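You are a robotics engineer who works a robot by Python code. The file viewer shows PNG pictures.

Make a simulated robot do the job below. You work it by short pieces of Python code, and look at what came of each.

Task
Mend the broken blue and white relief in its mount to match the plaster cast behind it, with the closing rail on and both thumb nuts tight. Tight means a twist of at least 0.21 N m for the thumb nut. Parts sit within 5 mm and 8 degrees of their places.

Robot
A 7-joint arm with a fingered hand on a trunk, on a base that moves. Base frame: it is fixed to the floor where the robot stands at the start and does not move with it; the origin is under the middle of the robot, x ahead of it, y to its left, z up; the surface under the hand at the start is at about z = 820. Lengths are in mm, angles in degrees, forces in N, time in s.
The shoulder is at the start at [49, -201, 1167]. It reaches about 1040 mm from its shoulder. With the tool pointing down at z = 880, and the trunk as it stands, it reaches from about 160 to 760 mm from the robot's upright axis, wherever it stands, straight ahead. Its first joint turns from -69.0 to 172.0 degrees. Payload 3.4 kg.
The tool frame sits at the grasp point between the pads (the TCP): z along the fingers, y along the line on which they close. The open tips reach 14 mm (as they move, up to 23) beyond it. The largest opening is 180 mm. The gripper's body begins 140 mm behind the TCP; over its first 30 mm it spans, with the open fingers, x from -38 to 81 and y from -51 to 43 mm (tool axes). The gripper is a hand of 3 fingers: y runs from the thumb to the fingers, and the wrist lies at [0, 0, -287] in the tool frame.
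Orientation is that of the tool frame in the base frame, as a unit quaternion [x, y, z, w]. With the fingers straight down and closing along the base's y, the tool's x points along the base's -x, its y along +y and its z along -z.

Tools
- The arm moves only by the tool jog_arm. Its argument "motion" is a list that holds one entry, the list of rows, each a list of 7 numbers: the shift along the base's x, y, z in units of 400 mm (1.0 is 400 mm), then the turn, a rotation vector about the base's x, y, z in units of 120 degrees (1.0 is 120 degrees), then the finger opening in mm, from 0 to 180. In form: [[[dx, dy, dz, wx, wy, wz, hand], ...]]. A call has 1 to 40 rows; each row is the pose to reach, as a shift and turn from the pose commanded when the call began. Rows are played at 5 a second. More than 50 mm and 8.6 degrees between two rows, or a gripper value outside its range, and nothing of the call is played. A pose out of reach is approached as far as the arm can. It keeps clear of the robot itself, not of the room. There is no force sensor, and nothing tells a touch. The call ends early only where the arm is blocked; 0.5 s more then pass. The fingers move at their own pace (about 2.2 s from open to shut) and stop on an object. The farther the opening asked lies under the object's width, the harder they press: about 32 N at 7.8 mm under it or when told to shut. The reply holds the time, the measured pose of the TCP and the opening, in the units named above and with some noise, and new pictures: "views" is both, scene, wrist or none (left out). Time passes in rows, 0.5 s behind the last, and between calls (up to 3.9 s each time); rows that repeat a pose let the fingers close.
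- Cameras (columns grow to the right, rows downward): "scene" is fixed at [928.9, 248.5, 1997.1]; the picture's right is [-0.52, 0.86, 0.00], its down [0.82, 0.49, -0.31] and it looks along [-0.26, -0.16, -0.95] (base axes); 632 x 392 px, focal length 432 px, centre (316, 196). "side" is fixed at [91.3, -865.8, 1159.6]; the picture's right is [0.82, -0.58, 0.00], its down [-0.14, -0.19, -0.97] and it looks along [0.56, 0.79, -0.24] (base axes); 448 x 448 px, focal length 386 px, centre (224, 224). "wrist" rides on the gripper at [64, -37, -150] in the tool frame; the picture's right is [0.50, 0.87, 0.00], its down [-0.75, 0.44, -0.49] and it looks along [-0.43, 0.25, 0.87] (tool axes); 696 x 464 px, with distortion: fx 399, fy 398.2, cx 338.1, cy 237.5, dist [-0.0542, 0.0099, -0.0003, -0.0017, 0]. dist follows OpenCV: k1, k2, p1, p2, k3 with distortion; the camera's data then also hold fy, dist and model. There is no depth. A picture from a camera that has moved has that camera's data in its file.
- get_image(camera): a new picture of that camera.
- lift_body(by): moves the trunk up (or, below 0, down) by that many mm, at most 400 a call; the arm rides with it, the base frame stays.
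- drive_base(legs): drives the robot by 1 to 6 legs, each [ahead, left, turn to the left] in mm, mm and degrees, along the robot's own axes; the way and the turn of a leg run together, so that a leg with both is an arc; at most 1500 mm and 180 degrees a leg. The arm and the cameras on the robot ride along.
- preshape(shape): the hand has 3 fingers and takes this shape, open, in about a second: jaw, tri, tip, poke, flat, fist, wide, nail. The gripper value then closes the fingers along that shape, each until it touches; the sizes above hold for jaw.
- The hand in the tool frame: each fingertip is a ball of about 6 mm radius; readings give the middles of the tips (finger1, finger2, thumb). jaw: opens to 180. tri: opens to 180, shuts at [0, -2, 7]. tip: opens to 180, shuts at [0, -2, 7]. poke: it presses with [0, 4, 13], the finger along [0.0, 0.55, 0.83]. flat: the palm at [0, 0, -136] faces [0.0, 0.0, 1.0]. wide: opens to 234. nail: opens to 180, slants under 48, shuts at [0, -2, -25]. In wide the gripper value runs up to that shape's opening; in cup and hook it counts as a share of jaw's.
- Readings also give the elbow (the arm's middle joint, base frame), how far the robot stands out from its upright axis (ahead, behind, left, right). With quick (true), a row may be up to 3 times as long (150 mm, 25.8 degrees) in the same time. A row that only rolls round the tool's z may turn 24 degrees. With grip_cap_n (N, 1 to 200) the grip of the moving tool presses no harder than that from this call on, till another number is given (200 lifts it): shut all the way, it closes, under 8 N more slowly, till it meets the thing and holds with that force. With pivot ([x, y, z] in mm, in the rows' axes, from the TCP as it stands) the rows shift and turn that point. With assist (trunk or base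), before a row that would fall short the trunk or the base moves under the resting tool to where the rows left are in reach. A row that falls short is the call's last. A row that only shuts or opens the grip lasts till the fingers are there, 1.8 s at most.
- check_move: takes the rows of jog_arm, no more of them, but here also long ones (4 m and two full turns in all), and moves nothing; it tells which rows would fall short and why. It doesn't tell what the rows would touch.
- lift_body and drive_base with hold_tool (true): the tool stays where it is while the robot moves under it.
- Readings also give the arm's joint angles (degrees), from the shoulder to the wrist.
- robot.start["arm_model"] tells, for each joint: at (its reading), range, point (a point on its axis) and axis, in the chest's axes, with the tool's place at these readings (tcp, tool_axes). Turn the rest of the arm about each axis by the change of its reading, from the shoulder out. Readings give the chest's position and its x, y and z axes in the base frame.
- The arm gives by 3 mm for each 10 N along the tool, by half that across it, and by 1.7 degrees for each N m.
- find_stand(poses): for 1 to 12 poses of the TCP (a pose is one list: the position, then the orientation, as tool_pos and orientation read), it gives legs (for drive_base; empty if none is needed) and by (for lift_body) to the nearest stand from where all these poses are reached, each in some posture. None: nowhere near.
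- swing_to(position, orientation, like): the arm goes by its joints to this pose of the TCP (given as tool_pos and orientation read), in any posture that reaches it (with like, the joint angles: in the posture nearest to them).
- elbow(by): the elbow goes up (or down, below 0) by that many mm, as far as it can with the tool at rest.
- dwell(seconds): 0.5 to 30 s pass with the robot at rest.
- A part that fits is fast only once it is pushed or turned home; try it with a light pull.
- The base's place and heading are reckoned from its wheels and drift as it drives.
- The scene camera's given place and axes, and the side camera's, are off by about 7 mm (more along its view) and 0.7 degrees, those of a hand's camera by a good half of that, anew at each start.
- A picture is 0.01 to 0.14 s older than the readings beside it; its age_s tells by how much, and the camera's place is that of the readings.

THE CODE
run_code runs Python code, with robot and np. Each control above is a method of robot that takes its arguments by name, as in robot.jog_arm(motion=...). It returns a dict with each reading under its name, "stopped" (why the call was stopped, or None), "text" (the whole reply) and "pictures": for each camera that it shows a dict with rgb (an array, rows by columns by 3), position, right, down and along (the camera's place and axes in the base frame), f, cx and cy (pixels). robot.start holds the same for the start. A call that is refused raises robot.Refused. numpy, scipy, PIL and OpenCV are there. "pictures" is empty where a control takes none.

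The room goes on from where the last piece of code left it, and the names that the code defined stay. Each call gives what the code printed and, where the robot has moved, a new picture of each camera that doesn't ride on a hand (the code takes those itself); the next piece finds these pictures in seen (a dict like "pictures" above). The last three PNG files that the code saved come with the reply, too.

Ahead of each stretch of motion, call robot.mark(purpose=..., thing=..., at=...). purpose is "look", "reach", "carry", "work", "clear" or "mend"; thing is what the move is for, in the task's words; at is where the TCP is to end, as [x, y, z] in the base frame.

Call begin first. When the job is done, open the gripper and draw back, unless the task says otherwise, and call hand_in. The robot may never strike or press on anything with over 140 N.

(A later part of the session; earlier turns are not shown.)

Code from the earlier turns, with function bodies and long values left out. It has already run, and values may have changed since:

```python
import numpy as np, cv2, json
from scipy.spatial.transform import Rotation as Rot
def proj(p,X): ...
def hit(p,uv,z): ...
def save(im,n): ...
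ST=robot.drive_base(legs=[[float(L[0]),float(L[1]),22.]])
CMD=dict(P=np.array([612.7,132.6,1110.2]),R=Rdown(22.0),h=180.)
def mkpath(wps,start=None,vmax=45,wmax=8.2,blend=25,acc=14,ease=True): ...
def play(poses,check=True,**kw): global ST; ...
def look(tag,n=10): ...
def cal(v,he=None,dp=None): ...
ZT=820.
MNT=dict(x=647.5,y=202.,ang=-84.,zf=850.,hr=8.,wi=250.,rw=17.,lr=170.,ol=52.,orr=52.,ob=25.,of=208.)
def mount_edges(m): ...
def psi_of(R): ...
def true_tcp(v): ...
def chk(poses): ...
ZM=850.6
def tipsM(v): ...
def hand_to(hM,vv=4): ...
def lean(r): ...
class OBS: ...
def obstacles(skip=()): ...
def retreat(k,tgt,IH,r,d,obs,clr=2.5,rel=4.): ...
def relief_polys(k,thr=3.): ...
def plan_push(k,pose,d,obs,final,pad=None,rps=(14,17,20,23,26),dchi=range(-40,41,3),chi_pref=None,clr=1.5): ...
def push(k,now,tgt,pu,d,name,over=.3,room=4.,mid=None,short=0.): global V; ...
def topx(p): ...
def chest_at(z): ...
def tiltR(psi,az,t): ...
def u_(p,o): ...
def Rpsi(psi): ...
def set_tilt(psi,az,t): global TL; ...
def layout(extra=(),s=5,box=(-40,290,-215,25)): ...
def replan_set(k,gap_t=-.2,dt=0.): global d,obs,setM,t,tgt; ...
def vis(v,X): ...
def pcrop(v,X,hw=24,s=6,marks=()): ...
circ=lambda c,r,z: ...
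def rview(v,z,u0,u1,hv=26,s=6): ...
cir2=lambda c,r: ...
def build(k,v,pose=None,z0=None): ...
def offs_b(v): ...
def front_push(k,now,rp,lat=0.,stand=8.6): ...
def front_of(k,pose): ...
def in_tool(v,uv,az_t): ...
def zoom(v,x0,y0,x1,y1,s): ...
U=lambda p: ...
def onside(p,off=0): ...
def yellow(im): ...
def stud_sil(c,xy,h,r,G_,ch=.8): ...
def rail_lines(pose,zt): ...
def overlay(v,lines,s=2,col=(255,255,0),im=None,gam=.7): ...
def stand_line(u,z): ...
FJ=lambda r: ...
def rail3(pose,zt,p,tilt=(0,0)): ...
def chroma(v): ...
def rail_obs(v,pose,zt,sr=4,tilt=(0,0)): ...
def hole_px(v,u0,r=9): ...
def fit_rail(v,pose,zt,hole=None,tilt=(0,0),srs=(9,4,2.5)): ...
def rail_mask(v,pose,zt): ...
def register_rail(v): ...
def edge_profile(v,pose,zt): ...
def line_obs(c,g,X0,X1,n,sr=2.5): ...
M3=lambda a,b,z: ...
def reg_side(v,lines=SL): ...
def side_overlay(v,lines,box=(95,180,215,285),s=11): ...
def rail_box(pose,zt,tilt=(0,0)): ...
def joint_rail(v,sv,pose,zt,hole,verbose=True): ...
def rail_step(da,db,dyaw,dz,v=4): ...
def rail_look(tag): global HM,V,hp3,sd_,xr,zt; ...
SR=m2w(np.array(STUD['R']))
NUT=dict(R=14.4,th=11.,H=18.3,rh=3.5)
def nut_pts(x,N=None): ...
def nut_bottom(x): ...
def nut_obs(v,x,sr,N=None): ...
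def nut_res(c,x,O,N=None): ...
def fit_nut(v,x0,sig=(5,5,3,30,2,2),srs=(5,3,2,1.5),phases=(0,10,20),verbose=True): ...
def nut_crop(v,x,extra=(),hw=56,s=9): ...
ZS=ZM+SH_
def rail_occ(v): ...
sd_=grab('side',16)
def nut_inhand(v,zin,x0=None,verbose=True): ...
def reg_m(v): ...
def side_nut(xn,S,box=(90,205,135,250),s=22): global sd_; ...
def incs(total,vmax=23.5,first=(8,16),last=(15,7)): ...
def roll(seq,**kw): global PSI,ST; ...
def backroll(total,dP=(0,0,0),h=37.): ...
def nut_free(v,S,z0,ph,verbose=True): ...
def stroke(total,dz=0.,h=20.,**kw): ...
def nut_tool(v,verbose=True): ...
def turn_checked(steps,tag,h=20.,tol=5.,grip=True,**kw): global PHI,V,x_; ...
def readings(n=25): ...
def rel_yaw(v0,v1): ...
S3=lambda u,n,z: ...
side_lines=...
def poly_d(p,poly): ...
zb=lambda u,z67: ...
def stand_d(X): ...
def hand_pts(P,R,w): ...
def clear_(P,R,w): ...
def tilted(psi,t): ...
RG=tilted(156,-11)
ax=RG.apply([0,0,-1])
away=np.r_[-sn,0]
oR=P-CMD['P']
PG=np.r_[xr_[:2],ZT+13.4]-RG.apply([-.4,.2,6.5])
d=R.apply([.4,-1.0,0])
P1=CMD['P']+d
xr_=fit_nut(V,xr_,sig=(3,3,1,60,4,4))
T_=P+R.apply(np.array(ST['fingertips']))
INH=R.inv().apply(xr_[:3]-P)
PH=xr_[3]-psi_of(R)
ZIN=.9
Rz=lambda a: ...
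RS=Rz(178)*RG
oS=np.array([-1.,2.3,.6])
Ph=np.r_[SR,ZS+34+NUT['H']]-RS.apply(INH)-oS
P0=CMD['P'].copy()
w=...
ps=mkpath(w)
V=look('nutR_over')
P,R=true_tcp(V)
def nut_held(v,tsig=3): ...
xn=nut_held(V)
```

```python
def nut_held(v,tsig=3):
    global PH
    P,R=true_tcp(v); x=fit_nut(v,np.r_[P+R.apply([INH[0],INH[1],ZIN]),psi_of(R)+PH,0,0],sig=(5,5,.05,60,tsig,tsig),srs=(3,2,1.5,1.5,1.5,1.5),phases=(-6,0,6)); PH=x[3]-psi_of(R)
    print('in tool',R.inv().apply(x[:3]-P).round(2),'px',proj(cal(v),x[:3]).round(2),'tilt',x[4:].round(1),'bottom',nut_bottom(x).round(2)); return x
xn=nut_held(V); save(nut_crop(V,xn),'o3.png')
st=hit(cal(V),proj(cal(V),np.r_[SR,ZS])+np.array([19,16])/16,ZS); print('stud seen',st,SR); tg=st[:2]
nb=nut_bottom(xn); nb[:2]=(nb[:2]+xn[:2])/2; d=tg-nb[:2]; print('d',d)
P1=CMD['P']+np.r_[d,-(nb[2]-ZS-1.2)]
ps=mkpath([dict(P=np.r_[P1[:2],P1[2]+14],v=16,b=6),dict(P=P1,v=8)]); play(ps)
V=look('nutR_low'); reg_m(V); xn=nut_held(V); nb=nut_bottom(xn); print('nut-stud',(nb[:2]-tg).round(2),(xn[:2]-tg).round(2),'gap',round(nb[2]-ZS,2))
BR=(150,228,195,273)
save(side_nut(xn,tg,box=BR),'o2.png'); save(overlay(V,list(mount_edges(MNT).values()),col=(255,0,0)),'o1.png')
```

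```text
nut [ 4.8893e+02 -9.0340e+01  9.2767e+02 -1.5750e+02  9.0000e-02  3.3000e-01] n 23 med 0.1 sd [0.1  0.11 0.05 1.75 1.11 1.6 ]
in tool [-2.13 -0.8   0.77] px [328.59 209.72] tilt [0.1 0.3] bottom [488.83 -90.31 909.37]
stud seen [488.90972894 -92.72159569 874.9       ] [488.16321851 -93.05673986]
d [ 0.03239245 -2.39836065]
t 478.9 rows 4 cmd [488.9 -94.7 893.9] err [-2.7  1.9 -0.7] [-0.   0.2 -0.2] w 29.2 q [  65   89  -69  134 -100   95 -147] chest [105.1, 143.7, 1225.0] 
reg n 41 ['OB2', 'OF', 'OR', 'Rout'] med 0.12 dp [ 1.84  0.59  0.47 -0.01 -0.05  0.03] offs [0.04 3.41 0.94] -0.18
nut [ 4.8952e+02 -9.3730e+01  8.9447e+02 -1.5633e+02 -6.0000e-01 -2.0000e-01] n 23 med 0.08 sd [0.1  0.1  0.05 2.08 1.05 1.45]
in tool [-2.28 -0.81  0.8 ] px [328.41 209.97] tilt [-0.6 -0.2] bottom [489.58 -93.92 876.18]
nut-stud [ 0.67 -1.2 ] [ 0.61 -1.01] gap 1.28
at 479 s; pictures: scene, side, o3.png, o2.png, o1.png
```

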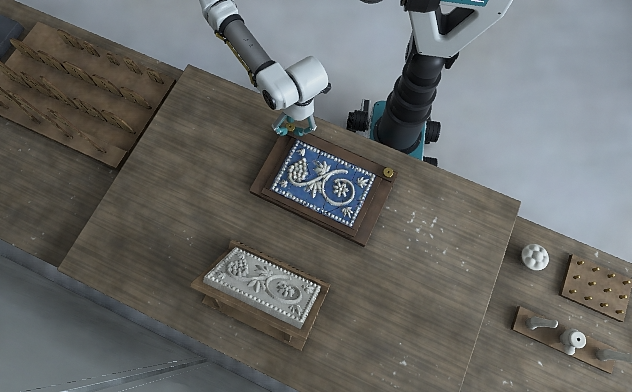

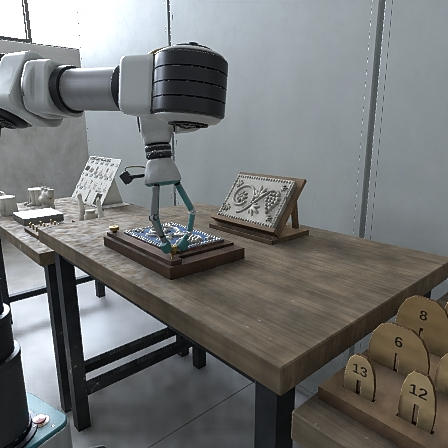

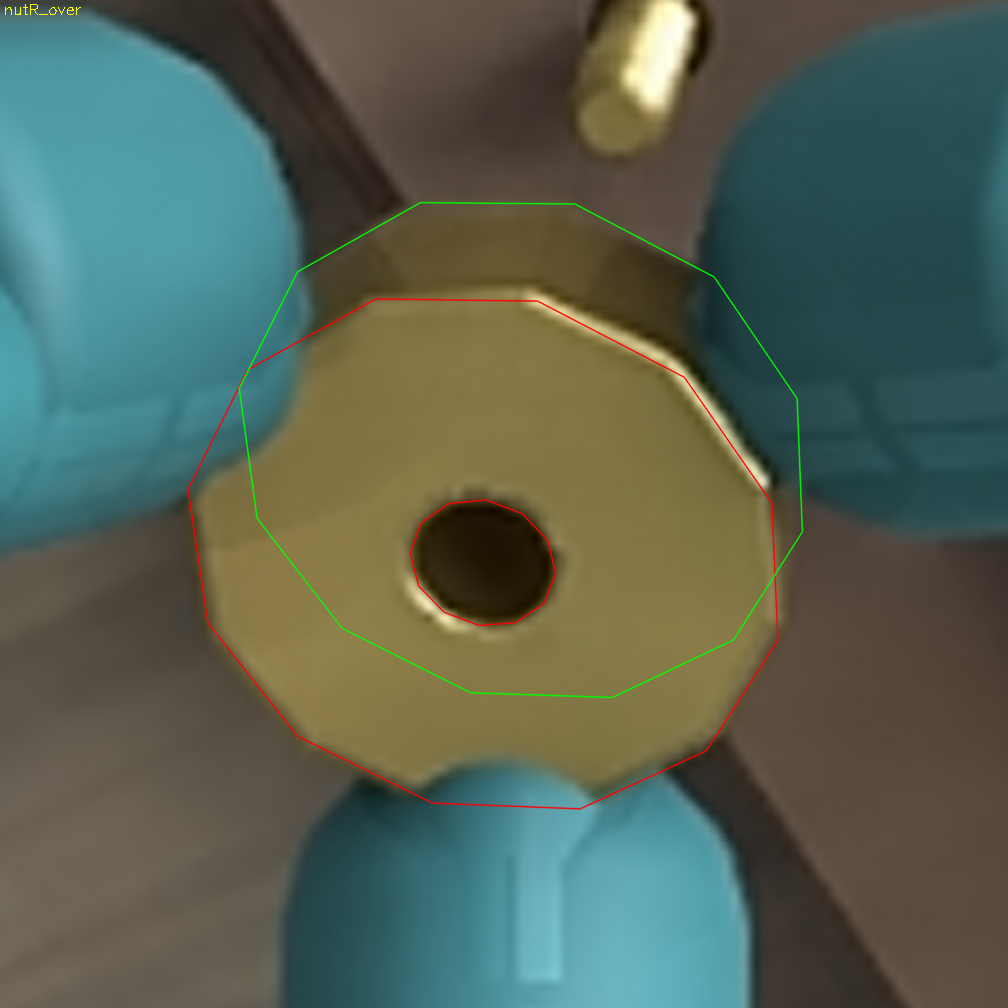

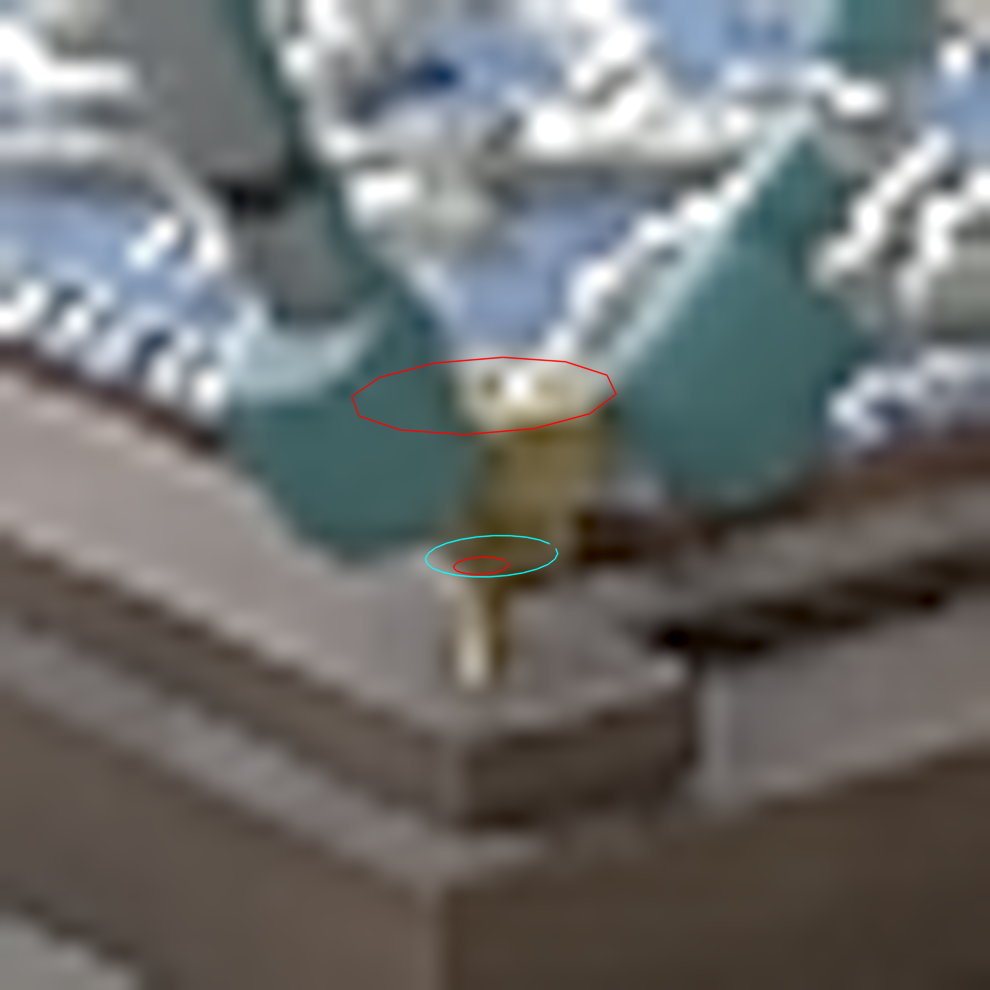

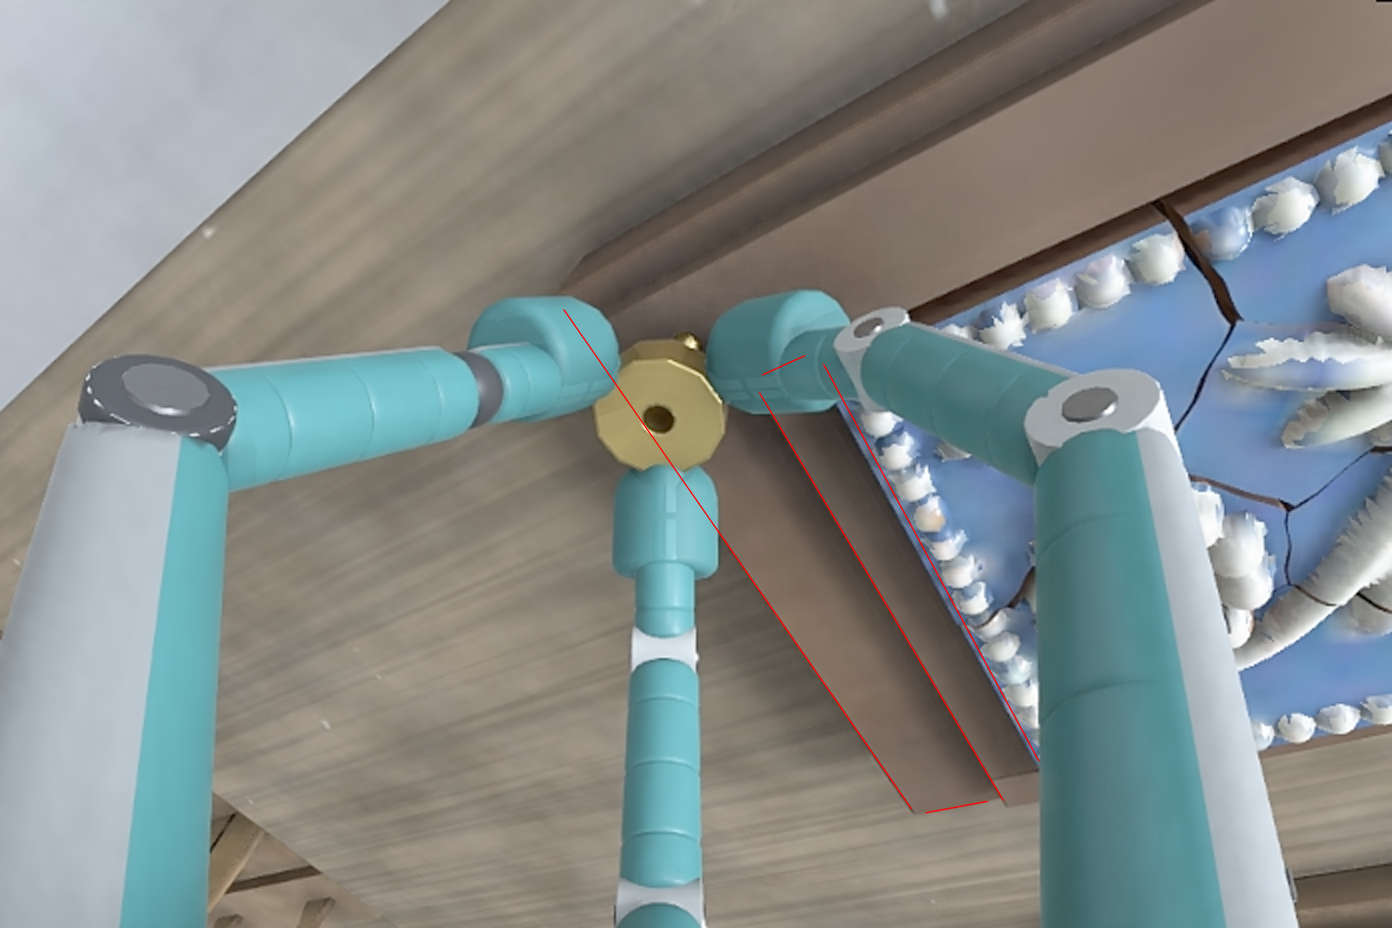

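```python
P1=CMD['P']+np.r_[tg-(nb[:2]+xn[:2])/2,-.4]
play([(P1,CMD['R'],20.)])
V=look('nutR_low2'); reg_m(V); xn=nut_held(V); nb=nut_bottom(xn); dd=tg-(nb[:2]+xn[:2])/2; print('nut-stud',(-dd).round(2),'gap',round(nb[2]-ZS,2))
if np.linalg.norm(dd)<1.1:
    P2=CMD['P']+np.r_[dd*.8,0]; g=nb[2]-ZS
    play([(P2-[0,0,z],CMD['R'],20.) for z in(1.2,2.8,4.8,g+6,g+7.6)])
    V=look('nutR_on'); reg_m(V); xn=nut_held(V); nb=nut_bottom(xn); print('nut-stud',(nb[:2]-tg).round(2),'gap',round(nb[2]-ZS,2),ST['fingertips'])
save(side_nut(xn,tg,box=BR),'o2.png'); save(nut_crop(V,xn),'o1.png')
```

```text
t 479.3 rows 1 cmd [488.2 -93.6 893.5] err [-2.2  0.9 -0.3] [-0.   0.2 -0.2] w 29.3 q [  65   89  -69  134 -100   95 -147] chest [105.1, 143.7, 1225.0] 
reg n 41 ['OB2', 'OF', 'OR', 'Rout'] med 0.13 dp [ 1.83  0.68  0.45 -0.01 -0.05  0.02] offs [0.44 2.51 1.3 ] -0.18
nut [ 4.8918e+02 -9.3330e+01  8.9443e+02 -1.5626e+02 -1.3300e+00 -2.0000e-02] n 23 med 0.09 sd [0.11 0.11 0.05 1.99 1.1  1.51]
in tool [-2.07 -0.79  0.76] px [328.7  209.63] tilt [-1.3 -0. ] bottom [489.18 -93.76 876.14]
nut-stud [ 0.27 -0.82] gap 1.24
t 480.6 rows 5 cmd [488.  -92.9 884.6] err [-2.3  0.8  1.7] [-0.   0.2 -0.2] w 28.3 q [  64   88  -70  134 -102   95 -146] chest [105.5, 143.5, 1225.0] 
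reg n 42 ['OB2', 'OF', 'OR', 'Rout'] med 0.14 dp [ 1.38  2.99  0.37 -0.   -0.07  0.13] offs [-0.39  3.51  1.74] -0.2
nut [ 4.8859e+02 -9.2550e+01  8.8604e+02 -1.5469e+02  1.7800e+00 -7.0000e-02] n 22 med 0.08 sd [0.1  0.1  0.05 2.13 0.92 1.36]
in tool [-3.04 -0.89  0.93] px [327.36 211.15] tilt [ 1.8 -0.1] bottom [488.62 -91.98 867.74]
nut-stud [-0.29  0.74] gap -7.16 [[13.5, 8.6, 4.3], [-16.1, 9.4, 5.7], [0.4, -17.3, 6.0]]
at 481 s; pictures: scene, side, o2.png, o1.png
```

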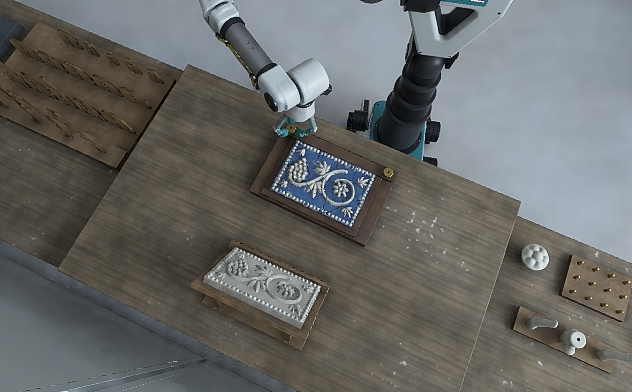

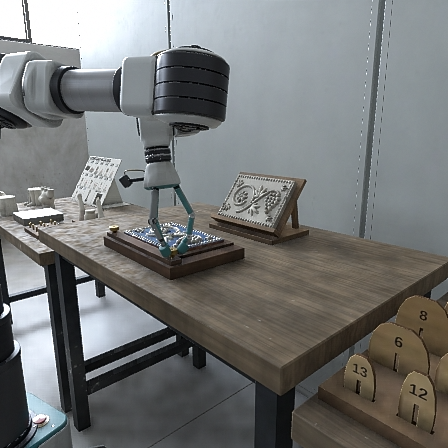

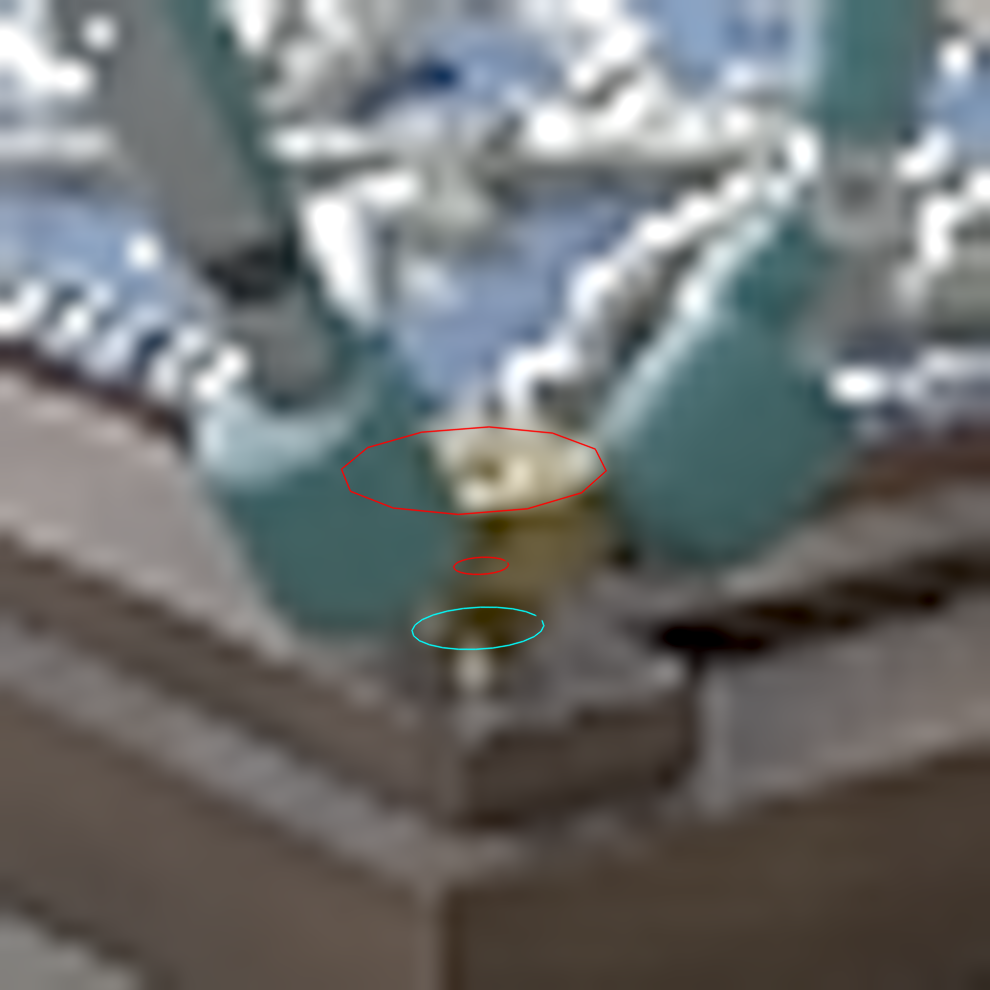

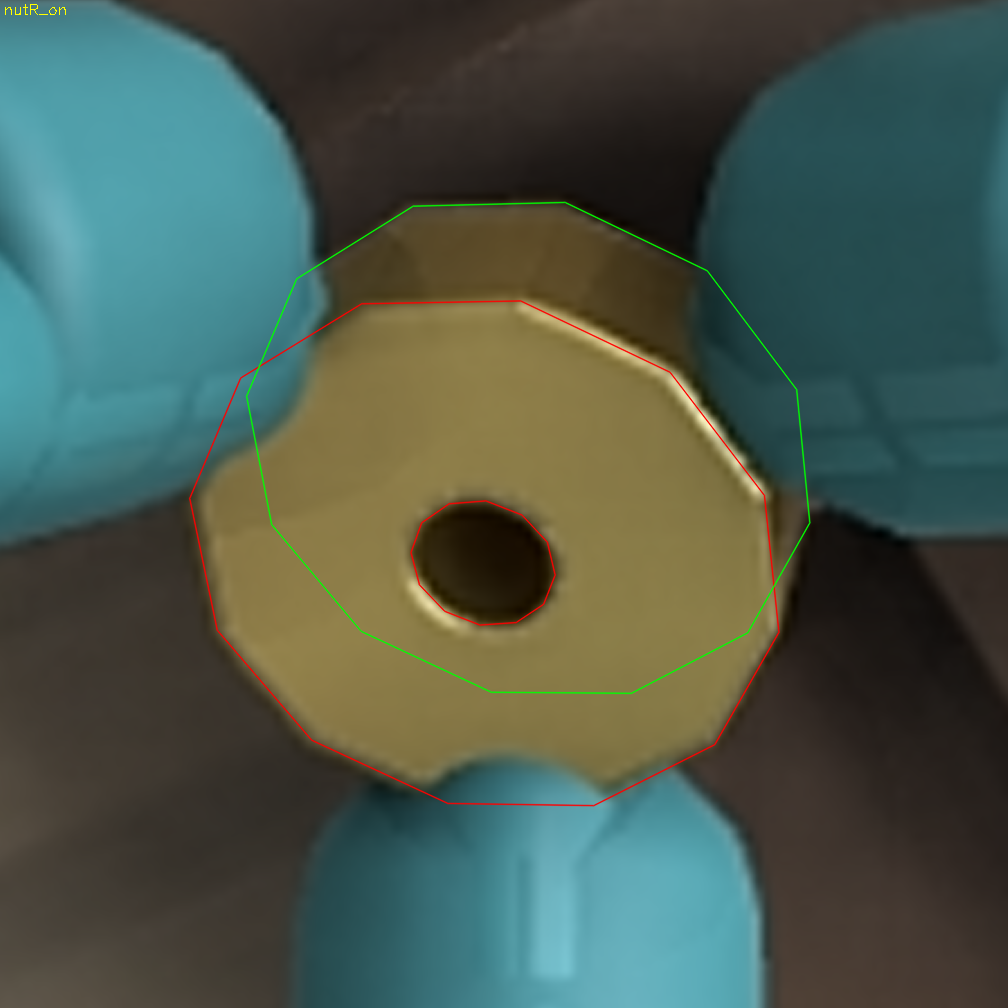

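```python
TL=Rot.identity(); PSI=340.; Pu=np.array([488.6,-96.1,885.4]); Ru=Rpsi(PSI)
robot.mark(purpose='work',thing='right thumb nut',at=list(Pu-[0,0,4]))
ps=[(CMD['P'],CMD['R'],37.)]; P0=CMD['P'].copy(); R0=CMD['R']; rv=(Ru*R0.inv()).as_rotvec()
ps+=[(P0+f*(Pu-P0),Rot.from_rotvec(f*rv)*R0,37.) for f in(.25,.6,.88,1.)]
play(ps)
V=look('nutR_o0'); reg_m(V); tg=np.array([488.75,-92.65]); xn=nut_free(V,tg,885.7,25.3); x_,PHI=nut_tool(V); print(true_tcp(V)[0].round(2),ST['joint angles'])
save(side_nut(xn,tg,box=BR),'o2.png'); save(nut_crop(V,xn),'o1.png'); SDR=[sd_['rgb'].copy()]
```

```text
t 483.2 rows 5 cmd [488.6 -96.1 885.4] err [-2.   0.8  0.8] [-0.  -0.1 -0.2] w 37.2 q [  62  100  -72  132  -94   78 -164] chest [104.7, 143.4, 1225.0] 
reg n 46 ['Bout', 'OB2', 'OF', 'OR', 'Rout'] med 0.11 dp [ 0.86  1.98  0.33 -0.03 -0.05  0.05] offs [-1.29  3.94  1.8 ] -0.21
nut [ 4.8902e+02 -9.2620e+01  8.8496e+02  2.6320e+01  8.9000e-01  1.9000e-01] n 30 med 0.11 sd [0.14 0.08 0.3  1.45 0.74 0.77]
in tool [-1.44  1.02  2.25] phase in hand 16.5 hole px [333.29 208.86] bottom over rail 4.06
   in tool [-1.43  1.03  2.17] phase in hand 16.4 world 26.2 px [333.31 208.93]
[487.31 -92.16 887.2 ] [62.5, 99.7, -71.5, 132.3, -94.4, 78.3, -164.0]
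at 483 s; pictures: scene, side, o2.png, o1.png
```

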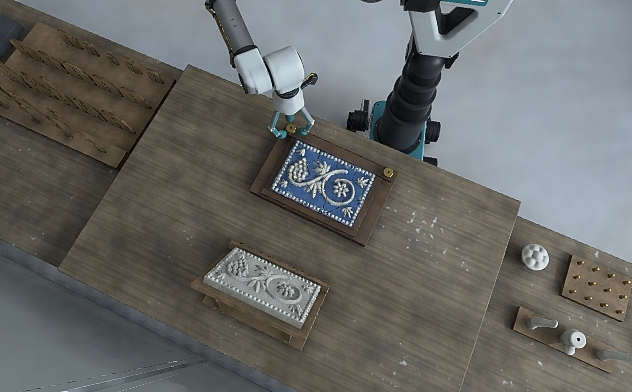

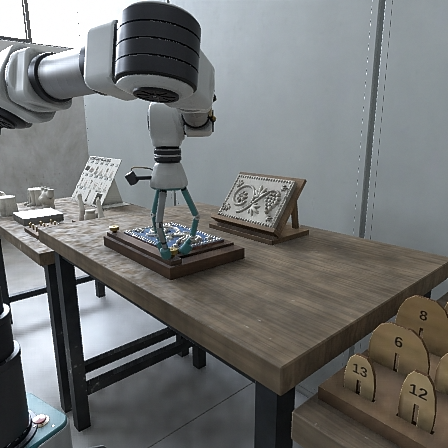

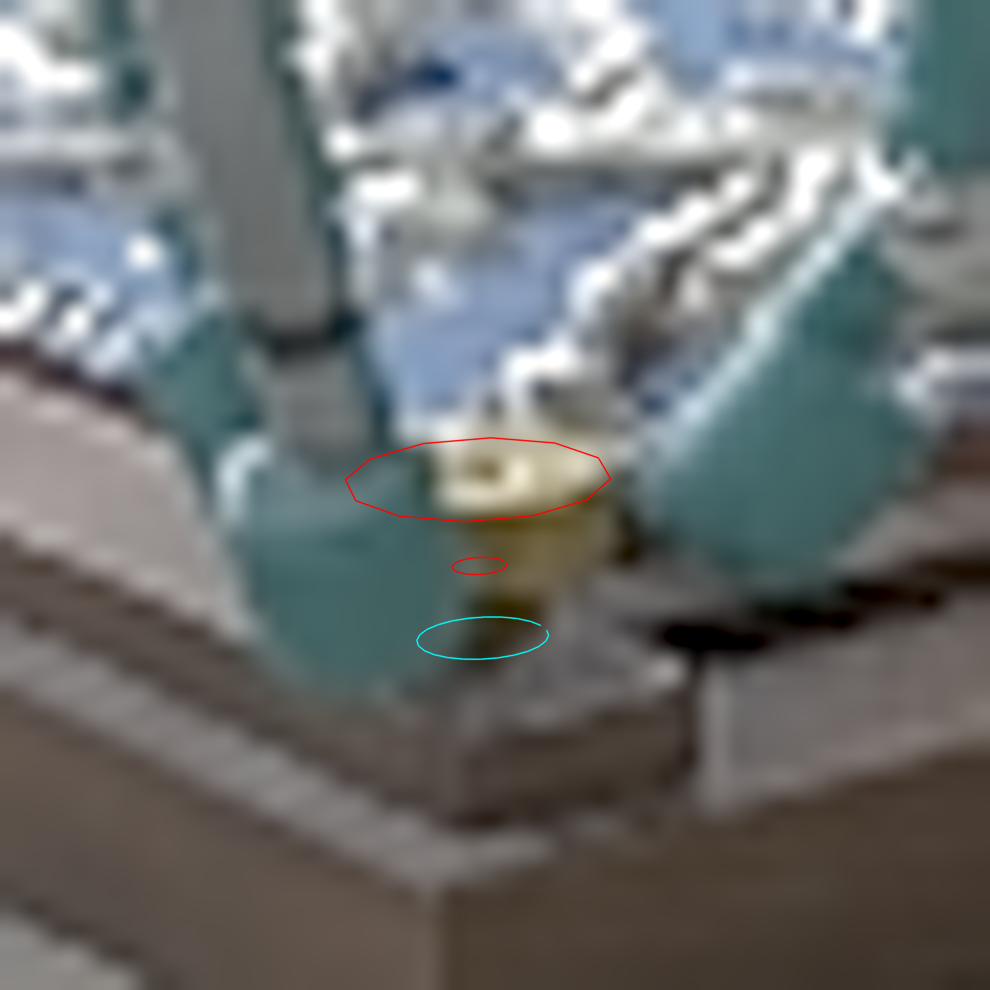

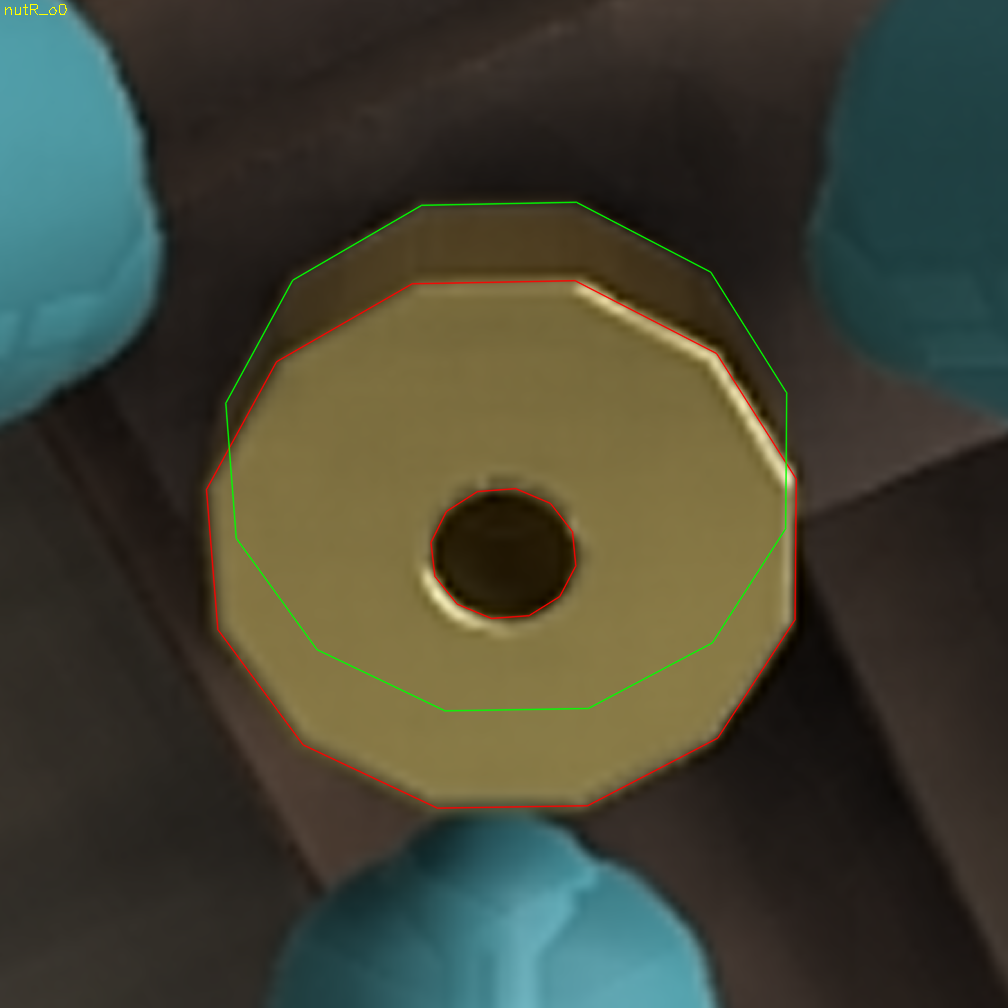

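```python
ii=incs(-330,first=(5,10,18)); n=len(ii)
roll([(0,[.8,-.3,-.9],29.),(0,[0,0,0],20.)]+[(a,[0,0,-.5 if k<2 else -.7/(n-2)],20.) for k,a in enumerate(ii)])
V=look('nutR_t1'); x_,ph=nut_tool(V); print(ST['joint angles'])
backroll(330)
V=look('nutR_o1'); reg_m(V); xn=nut_free(V,tg,884.5,x_[3]); x_,PHI=nut_tool(V); print(true_tcp(V)[0].round(2))
save(side_nut(xn,tg,box=BR),'o2.png'); save(nut_crop(V,xn),'o1.png'); SDR.append(sd_['rgb'].copy())
```

```text
t 488.2 rows 19 psi 10.0 cmd [489.4 -96.4 882.8] err [-0.5  1.   0.2] [ 0.   -0.   -0.15] w 25.9 q7 165.8 tips [[15.5, 9.0, 6.8], [-15.0, 8.2, 6.3], [0.3, -16.7, 6.3]] 
   in tool [-0.86  0.4   0.15] phase in hand 18.0 world 28.0 px [332.61 209.28]
[66.6, 99.1, -75.6, 132.0, -95.0, 79.0, 165.8]
t 493.1 rows 17 psi 340.0 cmd [489.4 -96.4 882.8] err [-2.7  1.7  2.2] [0.05 0.1  0.1 ] w 36.9 q7 -164.5 tips [[21.2, 12.3, 6.7], [-21.6, 11.6, 6.8], [-0.7, -24.5, 6.7]] 
reg n 44 ['OB2', 'OF', 'OR', 'Rout'] med 0.09 dp [ 2.08  2.47  0.65 -0.   -0.07  0.05] offs [-0.15  4.19  2.02] -0.01
nut [ 4.8892e+02 -9.2570e+01  8.8436e+02  2.7460e+01  8.3000e-01  1.6000e-01] n 30 med 0.09 sd [0.14 0.07 0.3  1.4  0.74 0.74]
in tool [-0.06 -0.48  0.46] phase in hand 17.5 hole px [331.72 206.48] bottom over rail 3.46
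   in tool [-0.06 -0.47  0.43] phase in hand 17.8 world 27.8 px [331.75 206.52]
[489.25 -92.21 884.82]
at 493 s; pictures: scene, side, o2.png, o1.png
```

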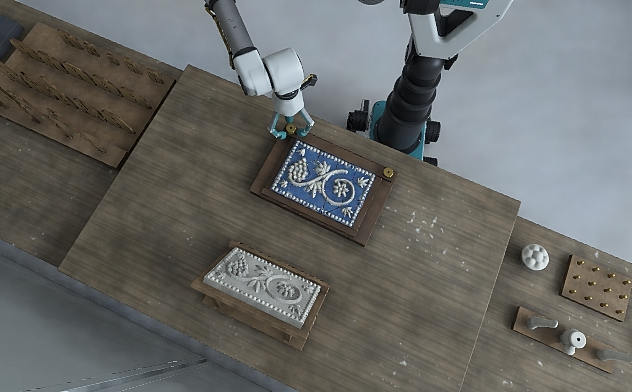

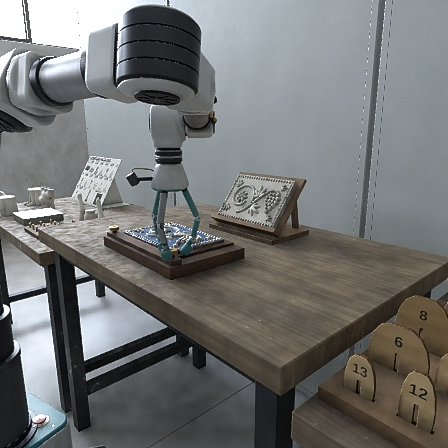

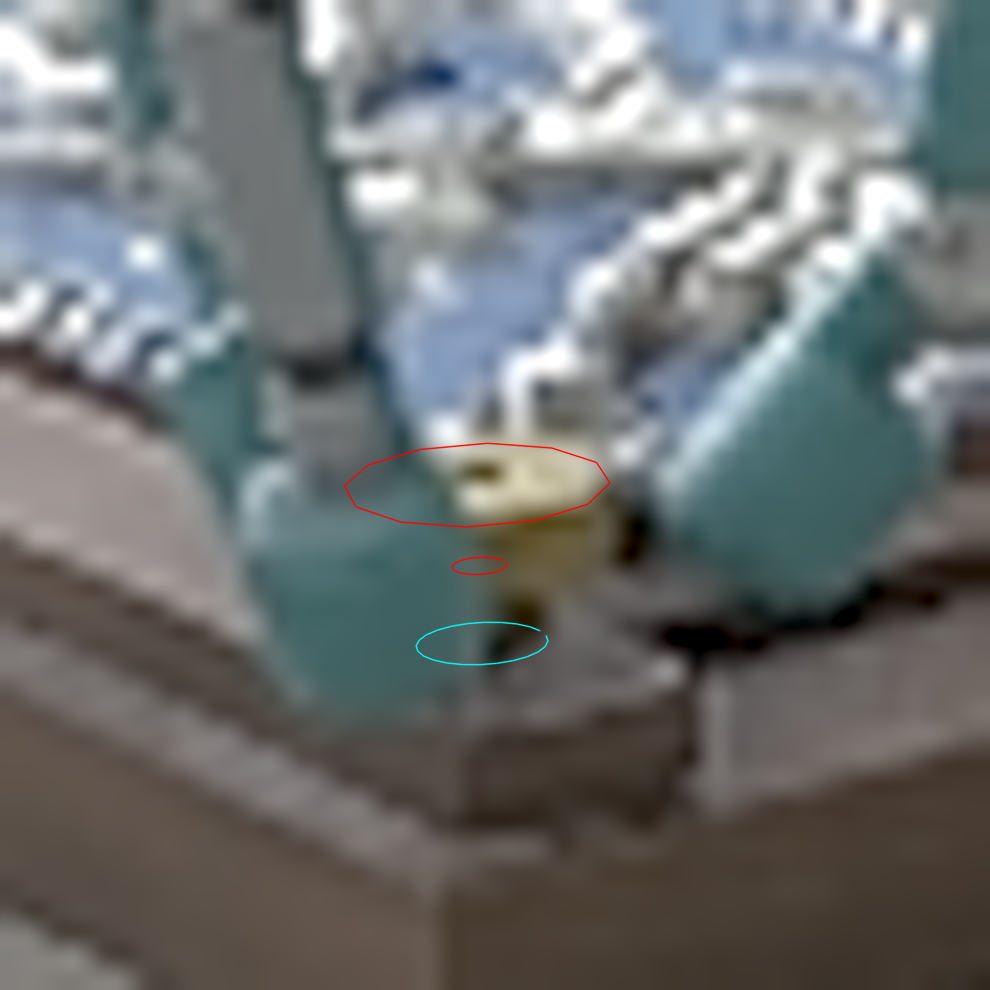

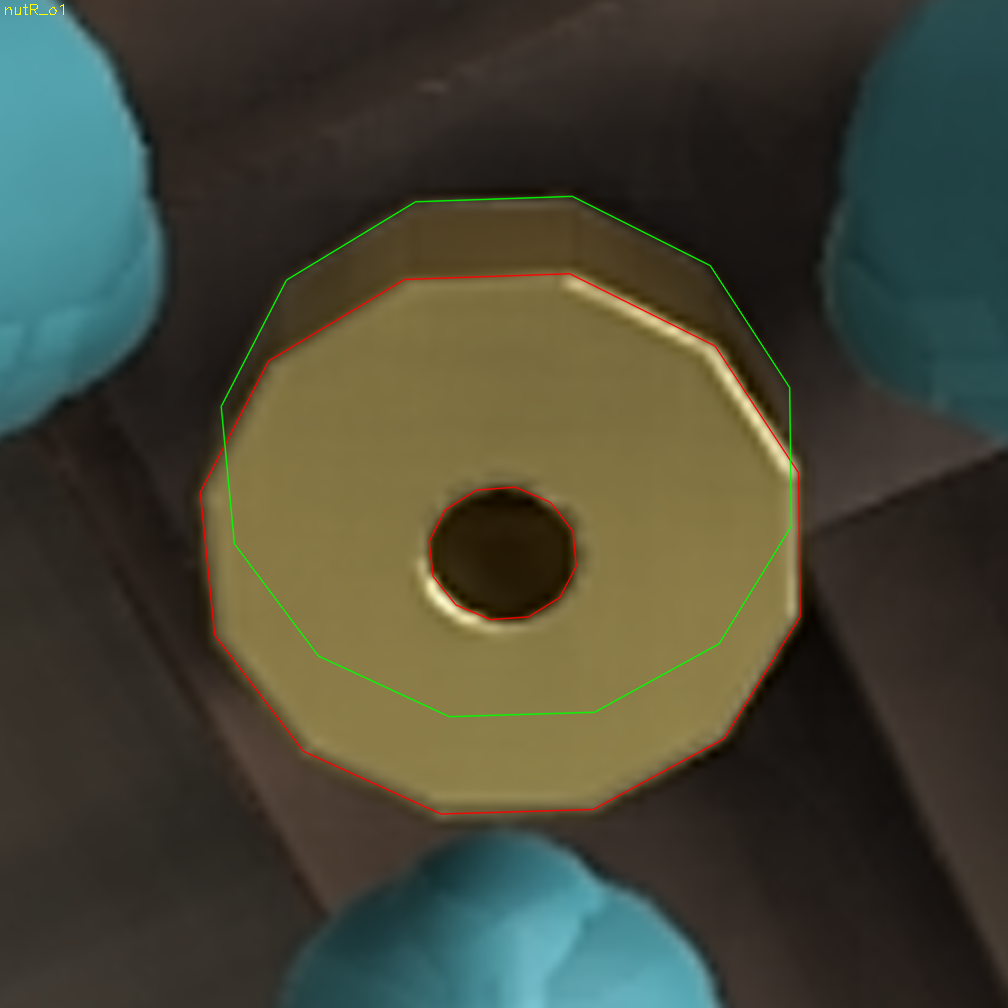

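```python
def twist_of_tips():
    t=np.array(ST['fingertips']); a=np.degrees(np.arctan2(t[:2,1],t[:2,0])); return float(np.mean([30-a[0],150-a[1]]))
for k in(2,3):
    stroke(-330,-.8); fl=twist_of_tips(); V=look('nutR_t%d'%k); x_,ph=nut_tool(V); print('   finger flex',round(fl,1))
    if fl>8: break
    backroll(330,dP=(-.1,0,0))
    V=look('nutR_o%d'%k); reg_m(V); xn=nut_free(V,tg,xn[2]-.9,x_[3]); x_,PHI=nut_tool(V); im=side_nut(xn,tg,box=BR); SDR.append(sd_['rgb'].copy())
save(im,'o2.png'); save(nut_crop(V,xn),'o1.png')
```

```text
t 498.1 rows 19 psi 10.0 cmd [489.4 -96.4 882. ] err [-0.6  1.8  0.7] [ 0.02  0.11 -0.28] w 24.8 q7 165.6 tips [[16.7, 9.8, 6.4], [-14.0, 8.6, 5.9], [0.1, -16.9, 6.7]] 
   in tool [ 0.35  0.35 -0.1 ] phase in hand 22.4 world 2.2 px [333.96 207.2 ]
   finger flex 0.6
t 502.9 rows 17 psi 340.0 cmd [489.3 -96.4 882. ] err [-1.8  1.1  0.7] [ 0.21 -0.1   0.2 ] w 36.4 q7 -164.4 tips [[21.5, 11.6, 7.0], [-21.4, 11.5, 6.6], [0.0, -23.5, 7.4]] 
reg n 45 ['Bout', 'OB2', 'OF', 'OR', 'Rout'] med 0.09 dp [ 0.69  2.21  0.25 -0.01 -0.03 -0.05] offs [-0.93  3.94  1.18] 0.06
nut [ 4.8899e+02 -9.2550e+01  8.8340e+02  3.1390e+01  5.1000e-01  2.5000e-01] n 27 med 0.1 sd [0.14 0.09 0.32 1.58 0.79 0.77]
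in tool [-0.47  0.42 -0.21] phase in hand 21.3 hole px [333.11 208.95] bottom over rail 2.5
   in tool [-0.57  0.49  0.  ] phase in hand 21.4 world 1.4 px [333.14 208.99]
t 507.9 rows 19 psi 10.0 cmd [489.3 -96.4 881.2] err [-2.2  1.5 -0.3] [ 0.09 -0.13 -0.28] w 25.9 q7 166.2 tips [[15.4, 8.4, 5.8], [-15.1, 8.0, 5.9], [0.1, -16.1, 5.0]] 
   in tool [-0.65 -0.24 -0.79] phase in hand 23.6 world 3.4 px [331.48 209.18]
   finger flex -0.3
t 512.7 rows 17 psi 340.0 cmd [489.2 -96.4 881.2] err [-1.5  1.3 -0.1] [ 0.05  0.1  -0.05] w 36.6 q7 -164.3 tips [[20.9, 12.6, 7.5], [-21.1, 12.0, 7.4], [-0.5, -25.3, 6.7]] 
reg n 45 ['OB2', 'OF', 'OR', 'Rout'] med 0.07 dp [ 1.09  2.28 -0.19  0.   -0.01 -0.05] offs [-0.66  3.93  2.  ] -0.12
nut [ 4.8894e+02 -9.2560e+01  8.8262e+02  2.3600e+00  4.0000e-01  2.2000e-01] n 27 med 0.09 sd [0.14 0.09 0.32 1.55 0.78 0.77]
in tool [-0.33  0.25  0.58] phase in hand 22.5 hole px [332.95 207.66] bottom over rail 1.72
   in tool [-0.36  0.28  0.64] phase in hand 22.4 world 2.3 px [332.98 207.7 ]
at 513 s; pictures: scene, side, o2.png, o1.png
```

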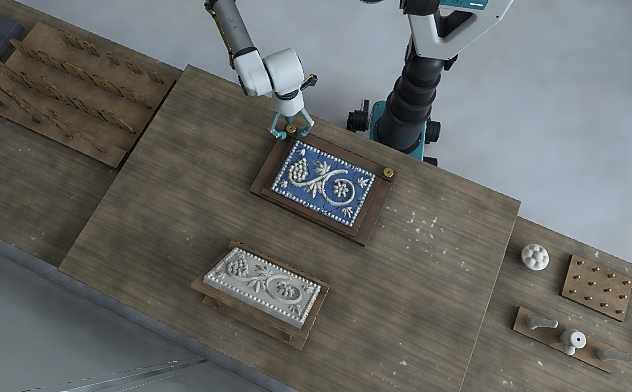

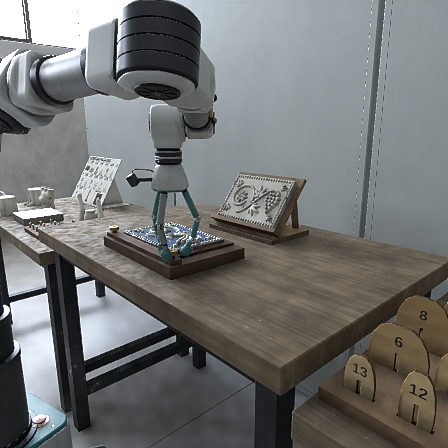

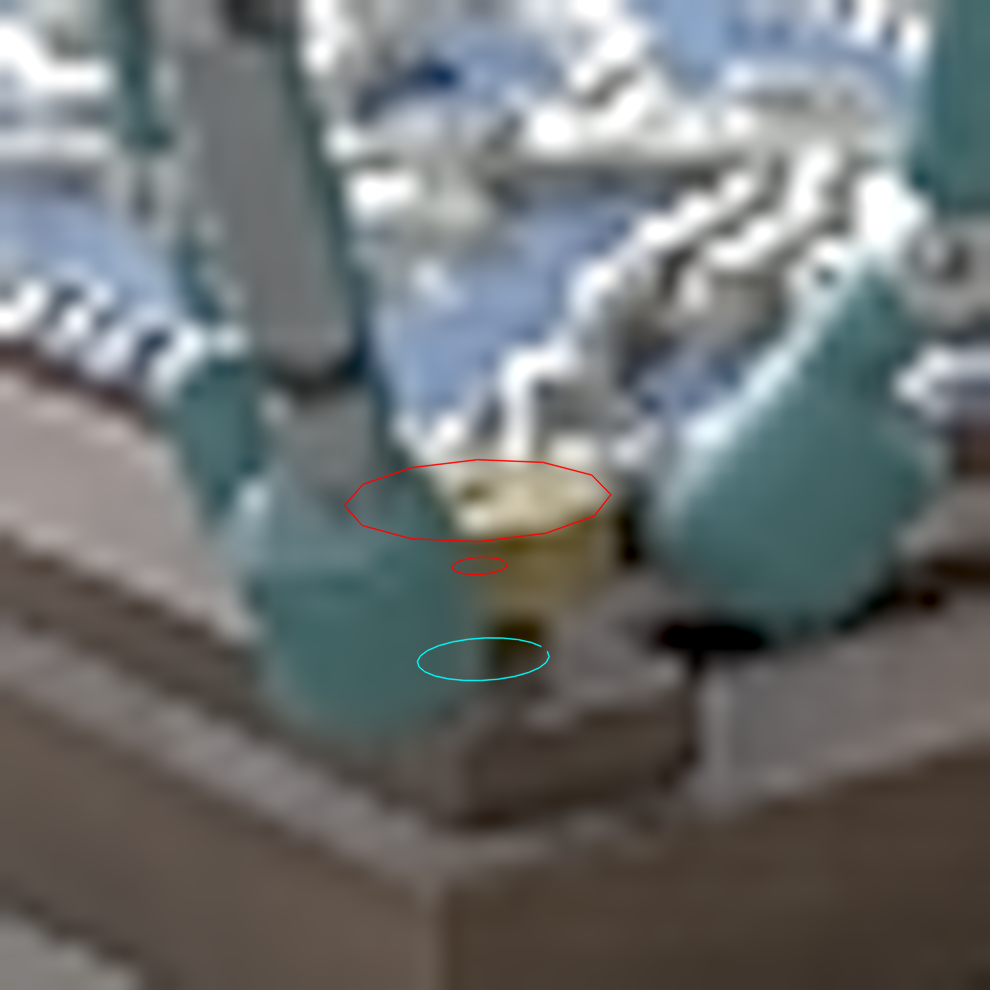

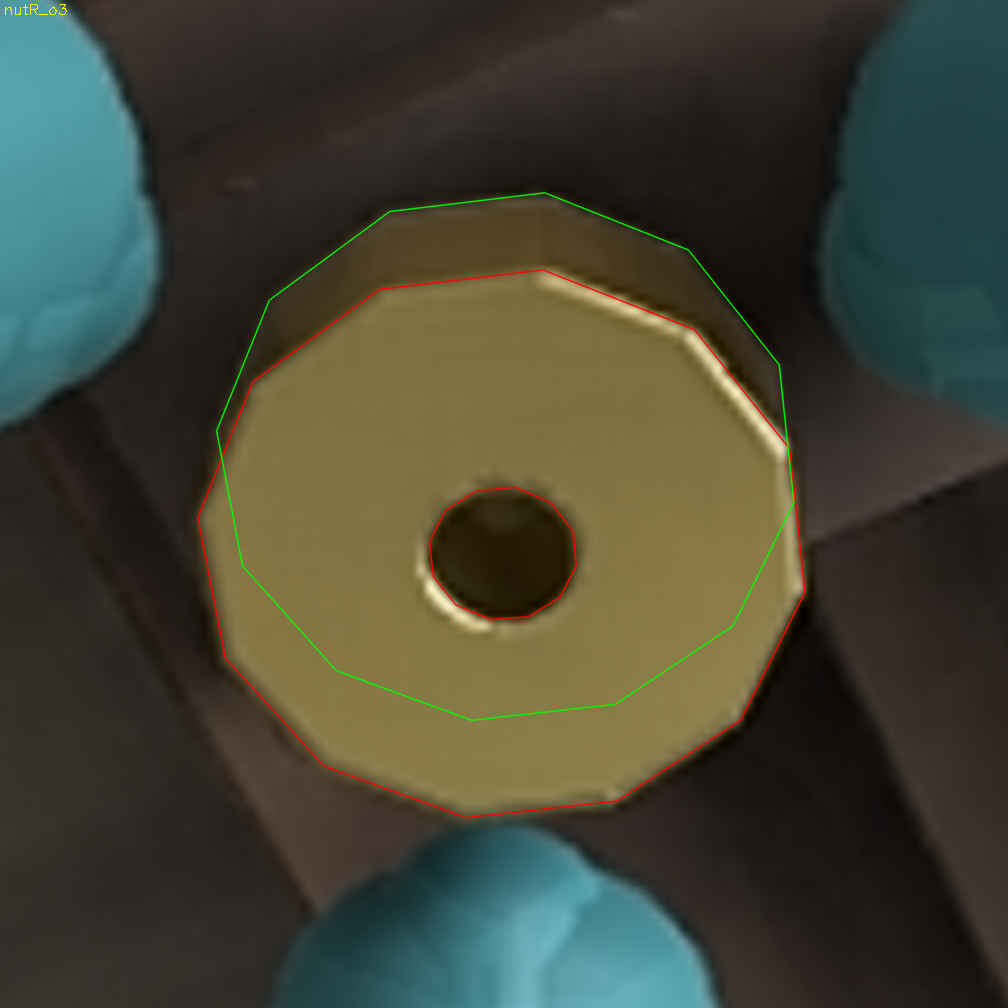

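```python
stroke(-330,-.8); fl=twist_of_tips(); V=look('nutR_t4'); x_,ph=nut_tool(V); print('   finger flex',round(fl,1))
if fl<8:
    backroll(330)
    V=look('nutR_o4'); reg_m(V); xn=nut_free(V,tg,xn[2]-.9,x_[3]); x_,PHI=nut_tool(V)
    stroke(-225,-.5); fl=twist_of_tips(); V=look('nutR_t5'); x_,ph=nut_tool(V); print('   finger flex',round(fl,1),'lag',round((ph-PHI+15)%30-15,1))
save(side_nut(xn,tg,box=BR),'o2.png'); save(nut_crop(V,x_),'o1.png')
```

```text
t 517.5 rows 19 psi 10.0 cmd [489.2 -96.4 880.4] err [-2.1  0.7  0.2] [ 0.11 -0.02  0.08] w 27.8 q7 165.8 tips [[15.4, 8.9, 5.9], [-15.9, 9.0, 5.8], [0.2, -16.7, 5.3]] 
   in tool [-1.17  0.25  0.2 ] phase in hand 23.1 world 3.2 px [331.93 209.64]
   finger flex -0.3
t 522.1 rows 17 psi 340.0 cmd [489.2 -96.4 880.4] err [-2.3  0.7  0.4] [ 0.2   0.16 -0.05] w 37.5 q7 -164.3 tips [[21.0, 13.4, 6.9], [-22.1, 11.7, 6.8], [-0.7, -24.9, 6.7]] 
reg n 45 ['OB2', 'OF', 'OR', 'Rout'] med 0.09 dp [ 0.66  1.69 -0.47 -0.01  0.02 -0.06] offs [-1.43  4.12  2.05] -0.01
nut [ 4.8887e+02 -9.2530e+01  8.8196e+02  3.2310e+01  3.7000e-01  1.8000e-01] n 27 med 0.08 sd [0.14 0.09 0.31 1.54 0.78 0.74]
in tool [-0.9   0.68  0.48] phase in hand 22.3 hole px [333.17 209.32] bottom over rail 1.06
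   in tool [-0.89  0.69  0.45] phase in hand 22.4 world 2.4 px [333.2  209.34]
t 526.0 rows 14 psi 115.0 cmd [489.2 -96.4 879.9] err [-2.3 -0.1 -0.2] [0.08 0.08 0.22] w 28.1 q7 60.5 tips [[13.9, 4.0, 5.1], [-14.0, 10.5, 5.9], [-0.1, -16.9, 5.3]] 
   in tool [-2.75 -0.4  -0.06] phase in hand 20.9 world 16.1 px [328.68 212.19]
   finger flex 10.4 lag -1.5
at 526 s; pictures: scene, side, o2.png, o1.png
```

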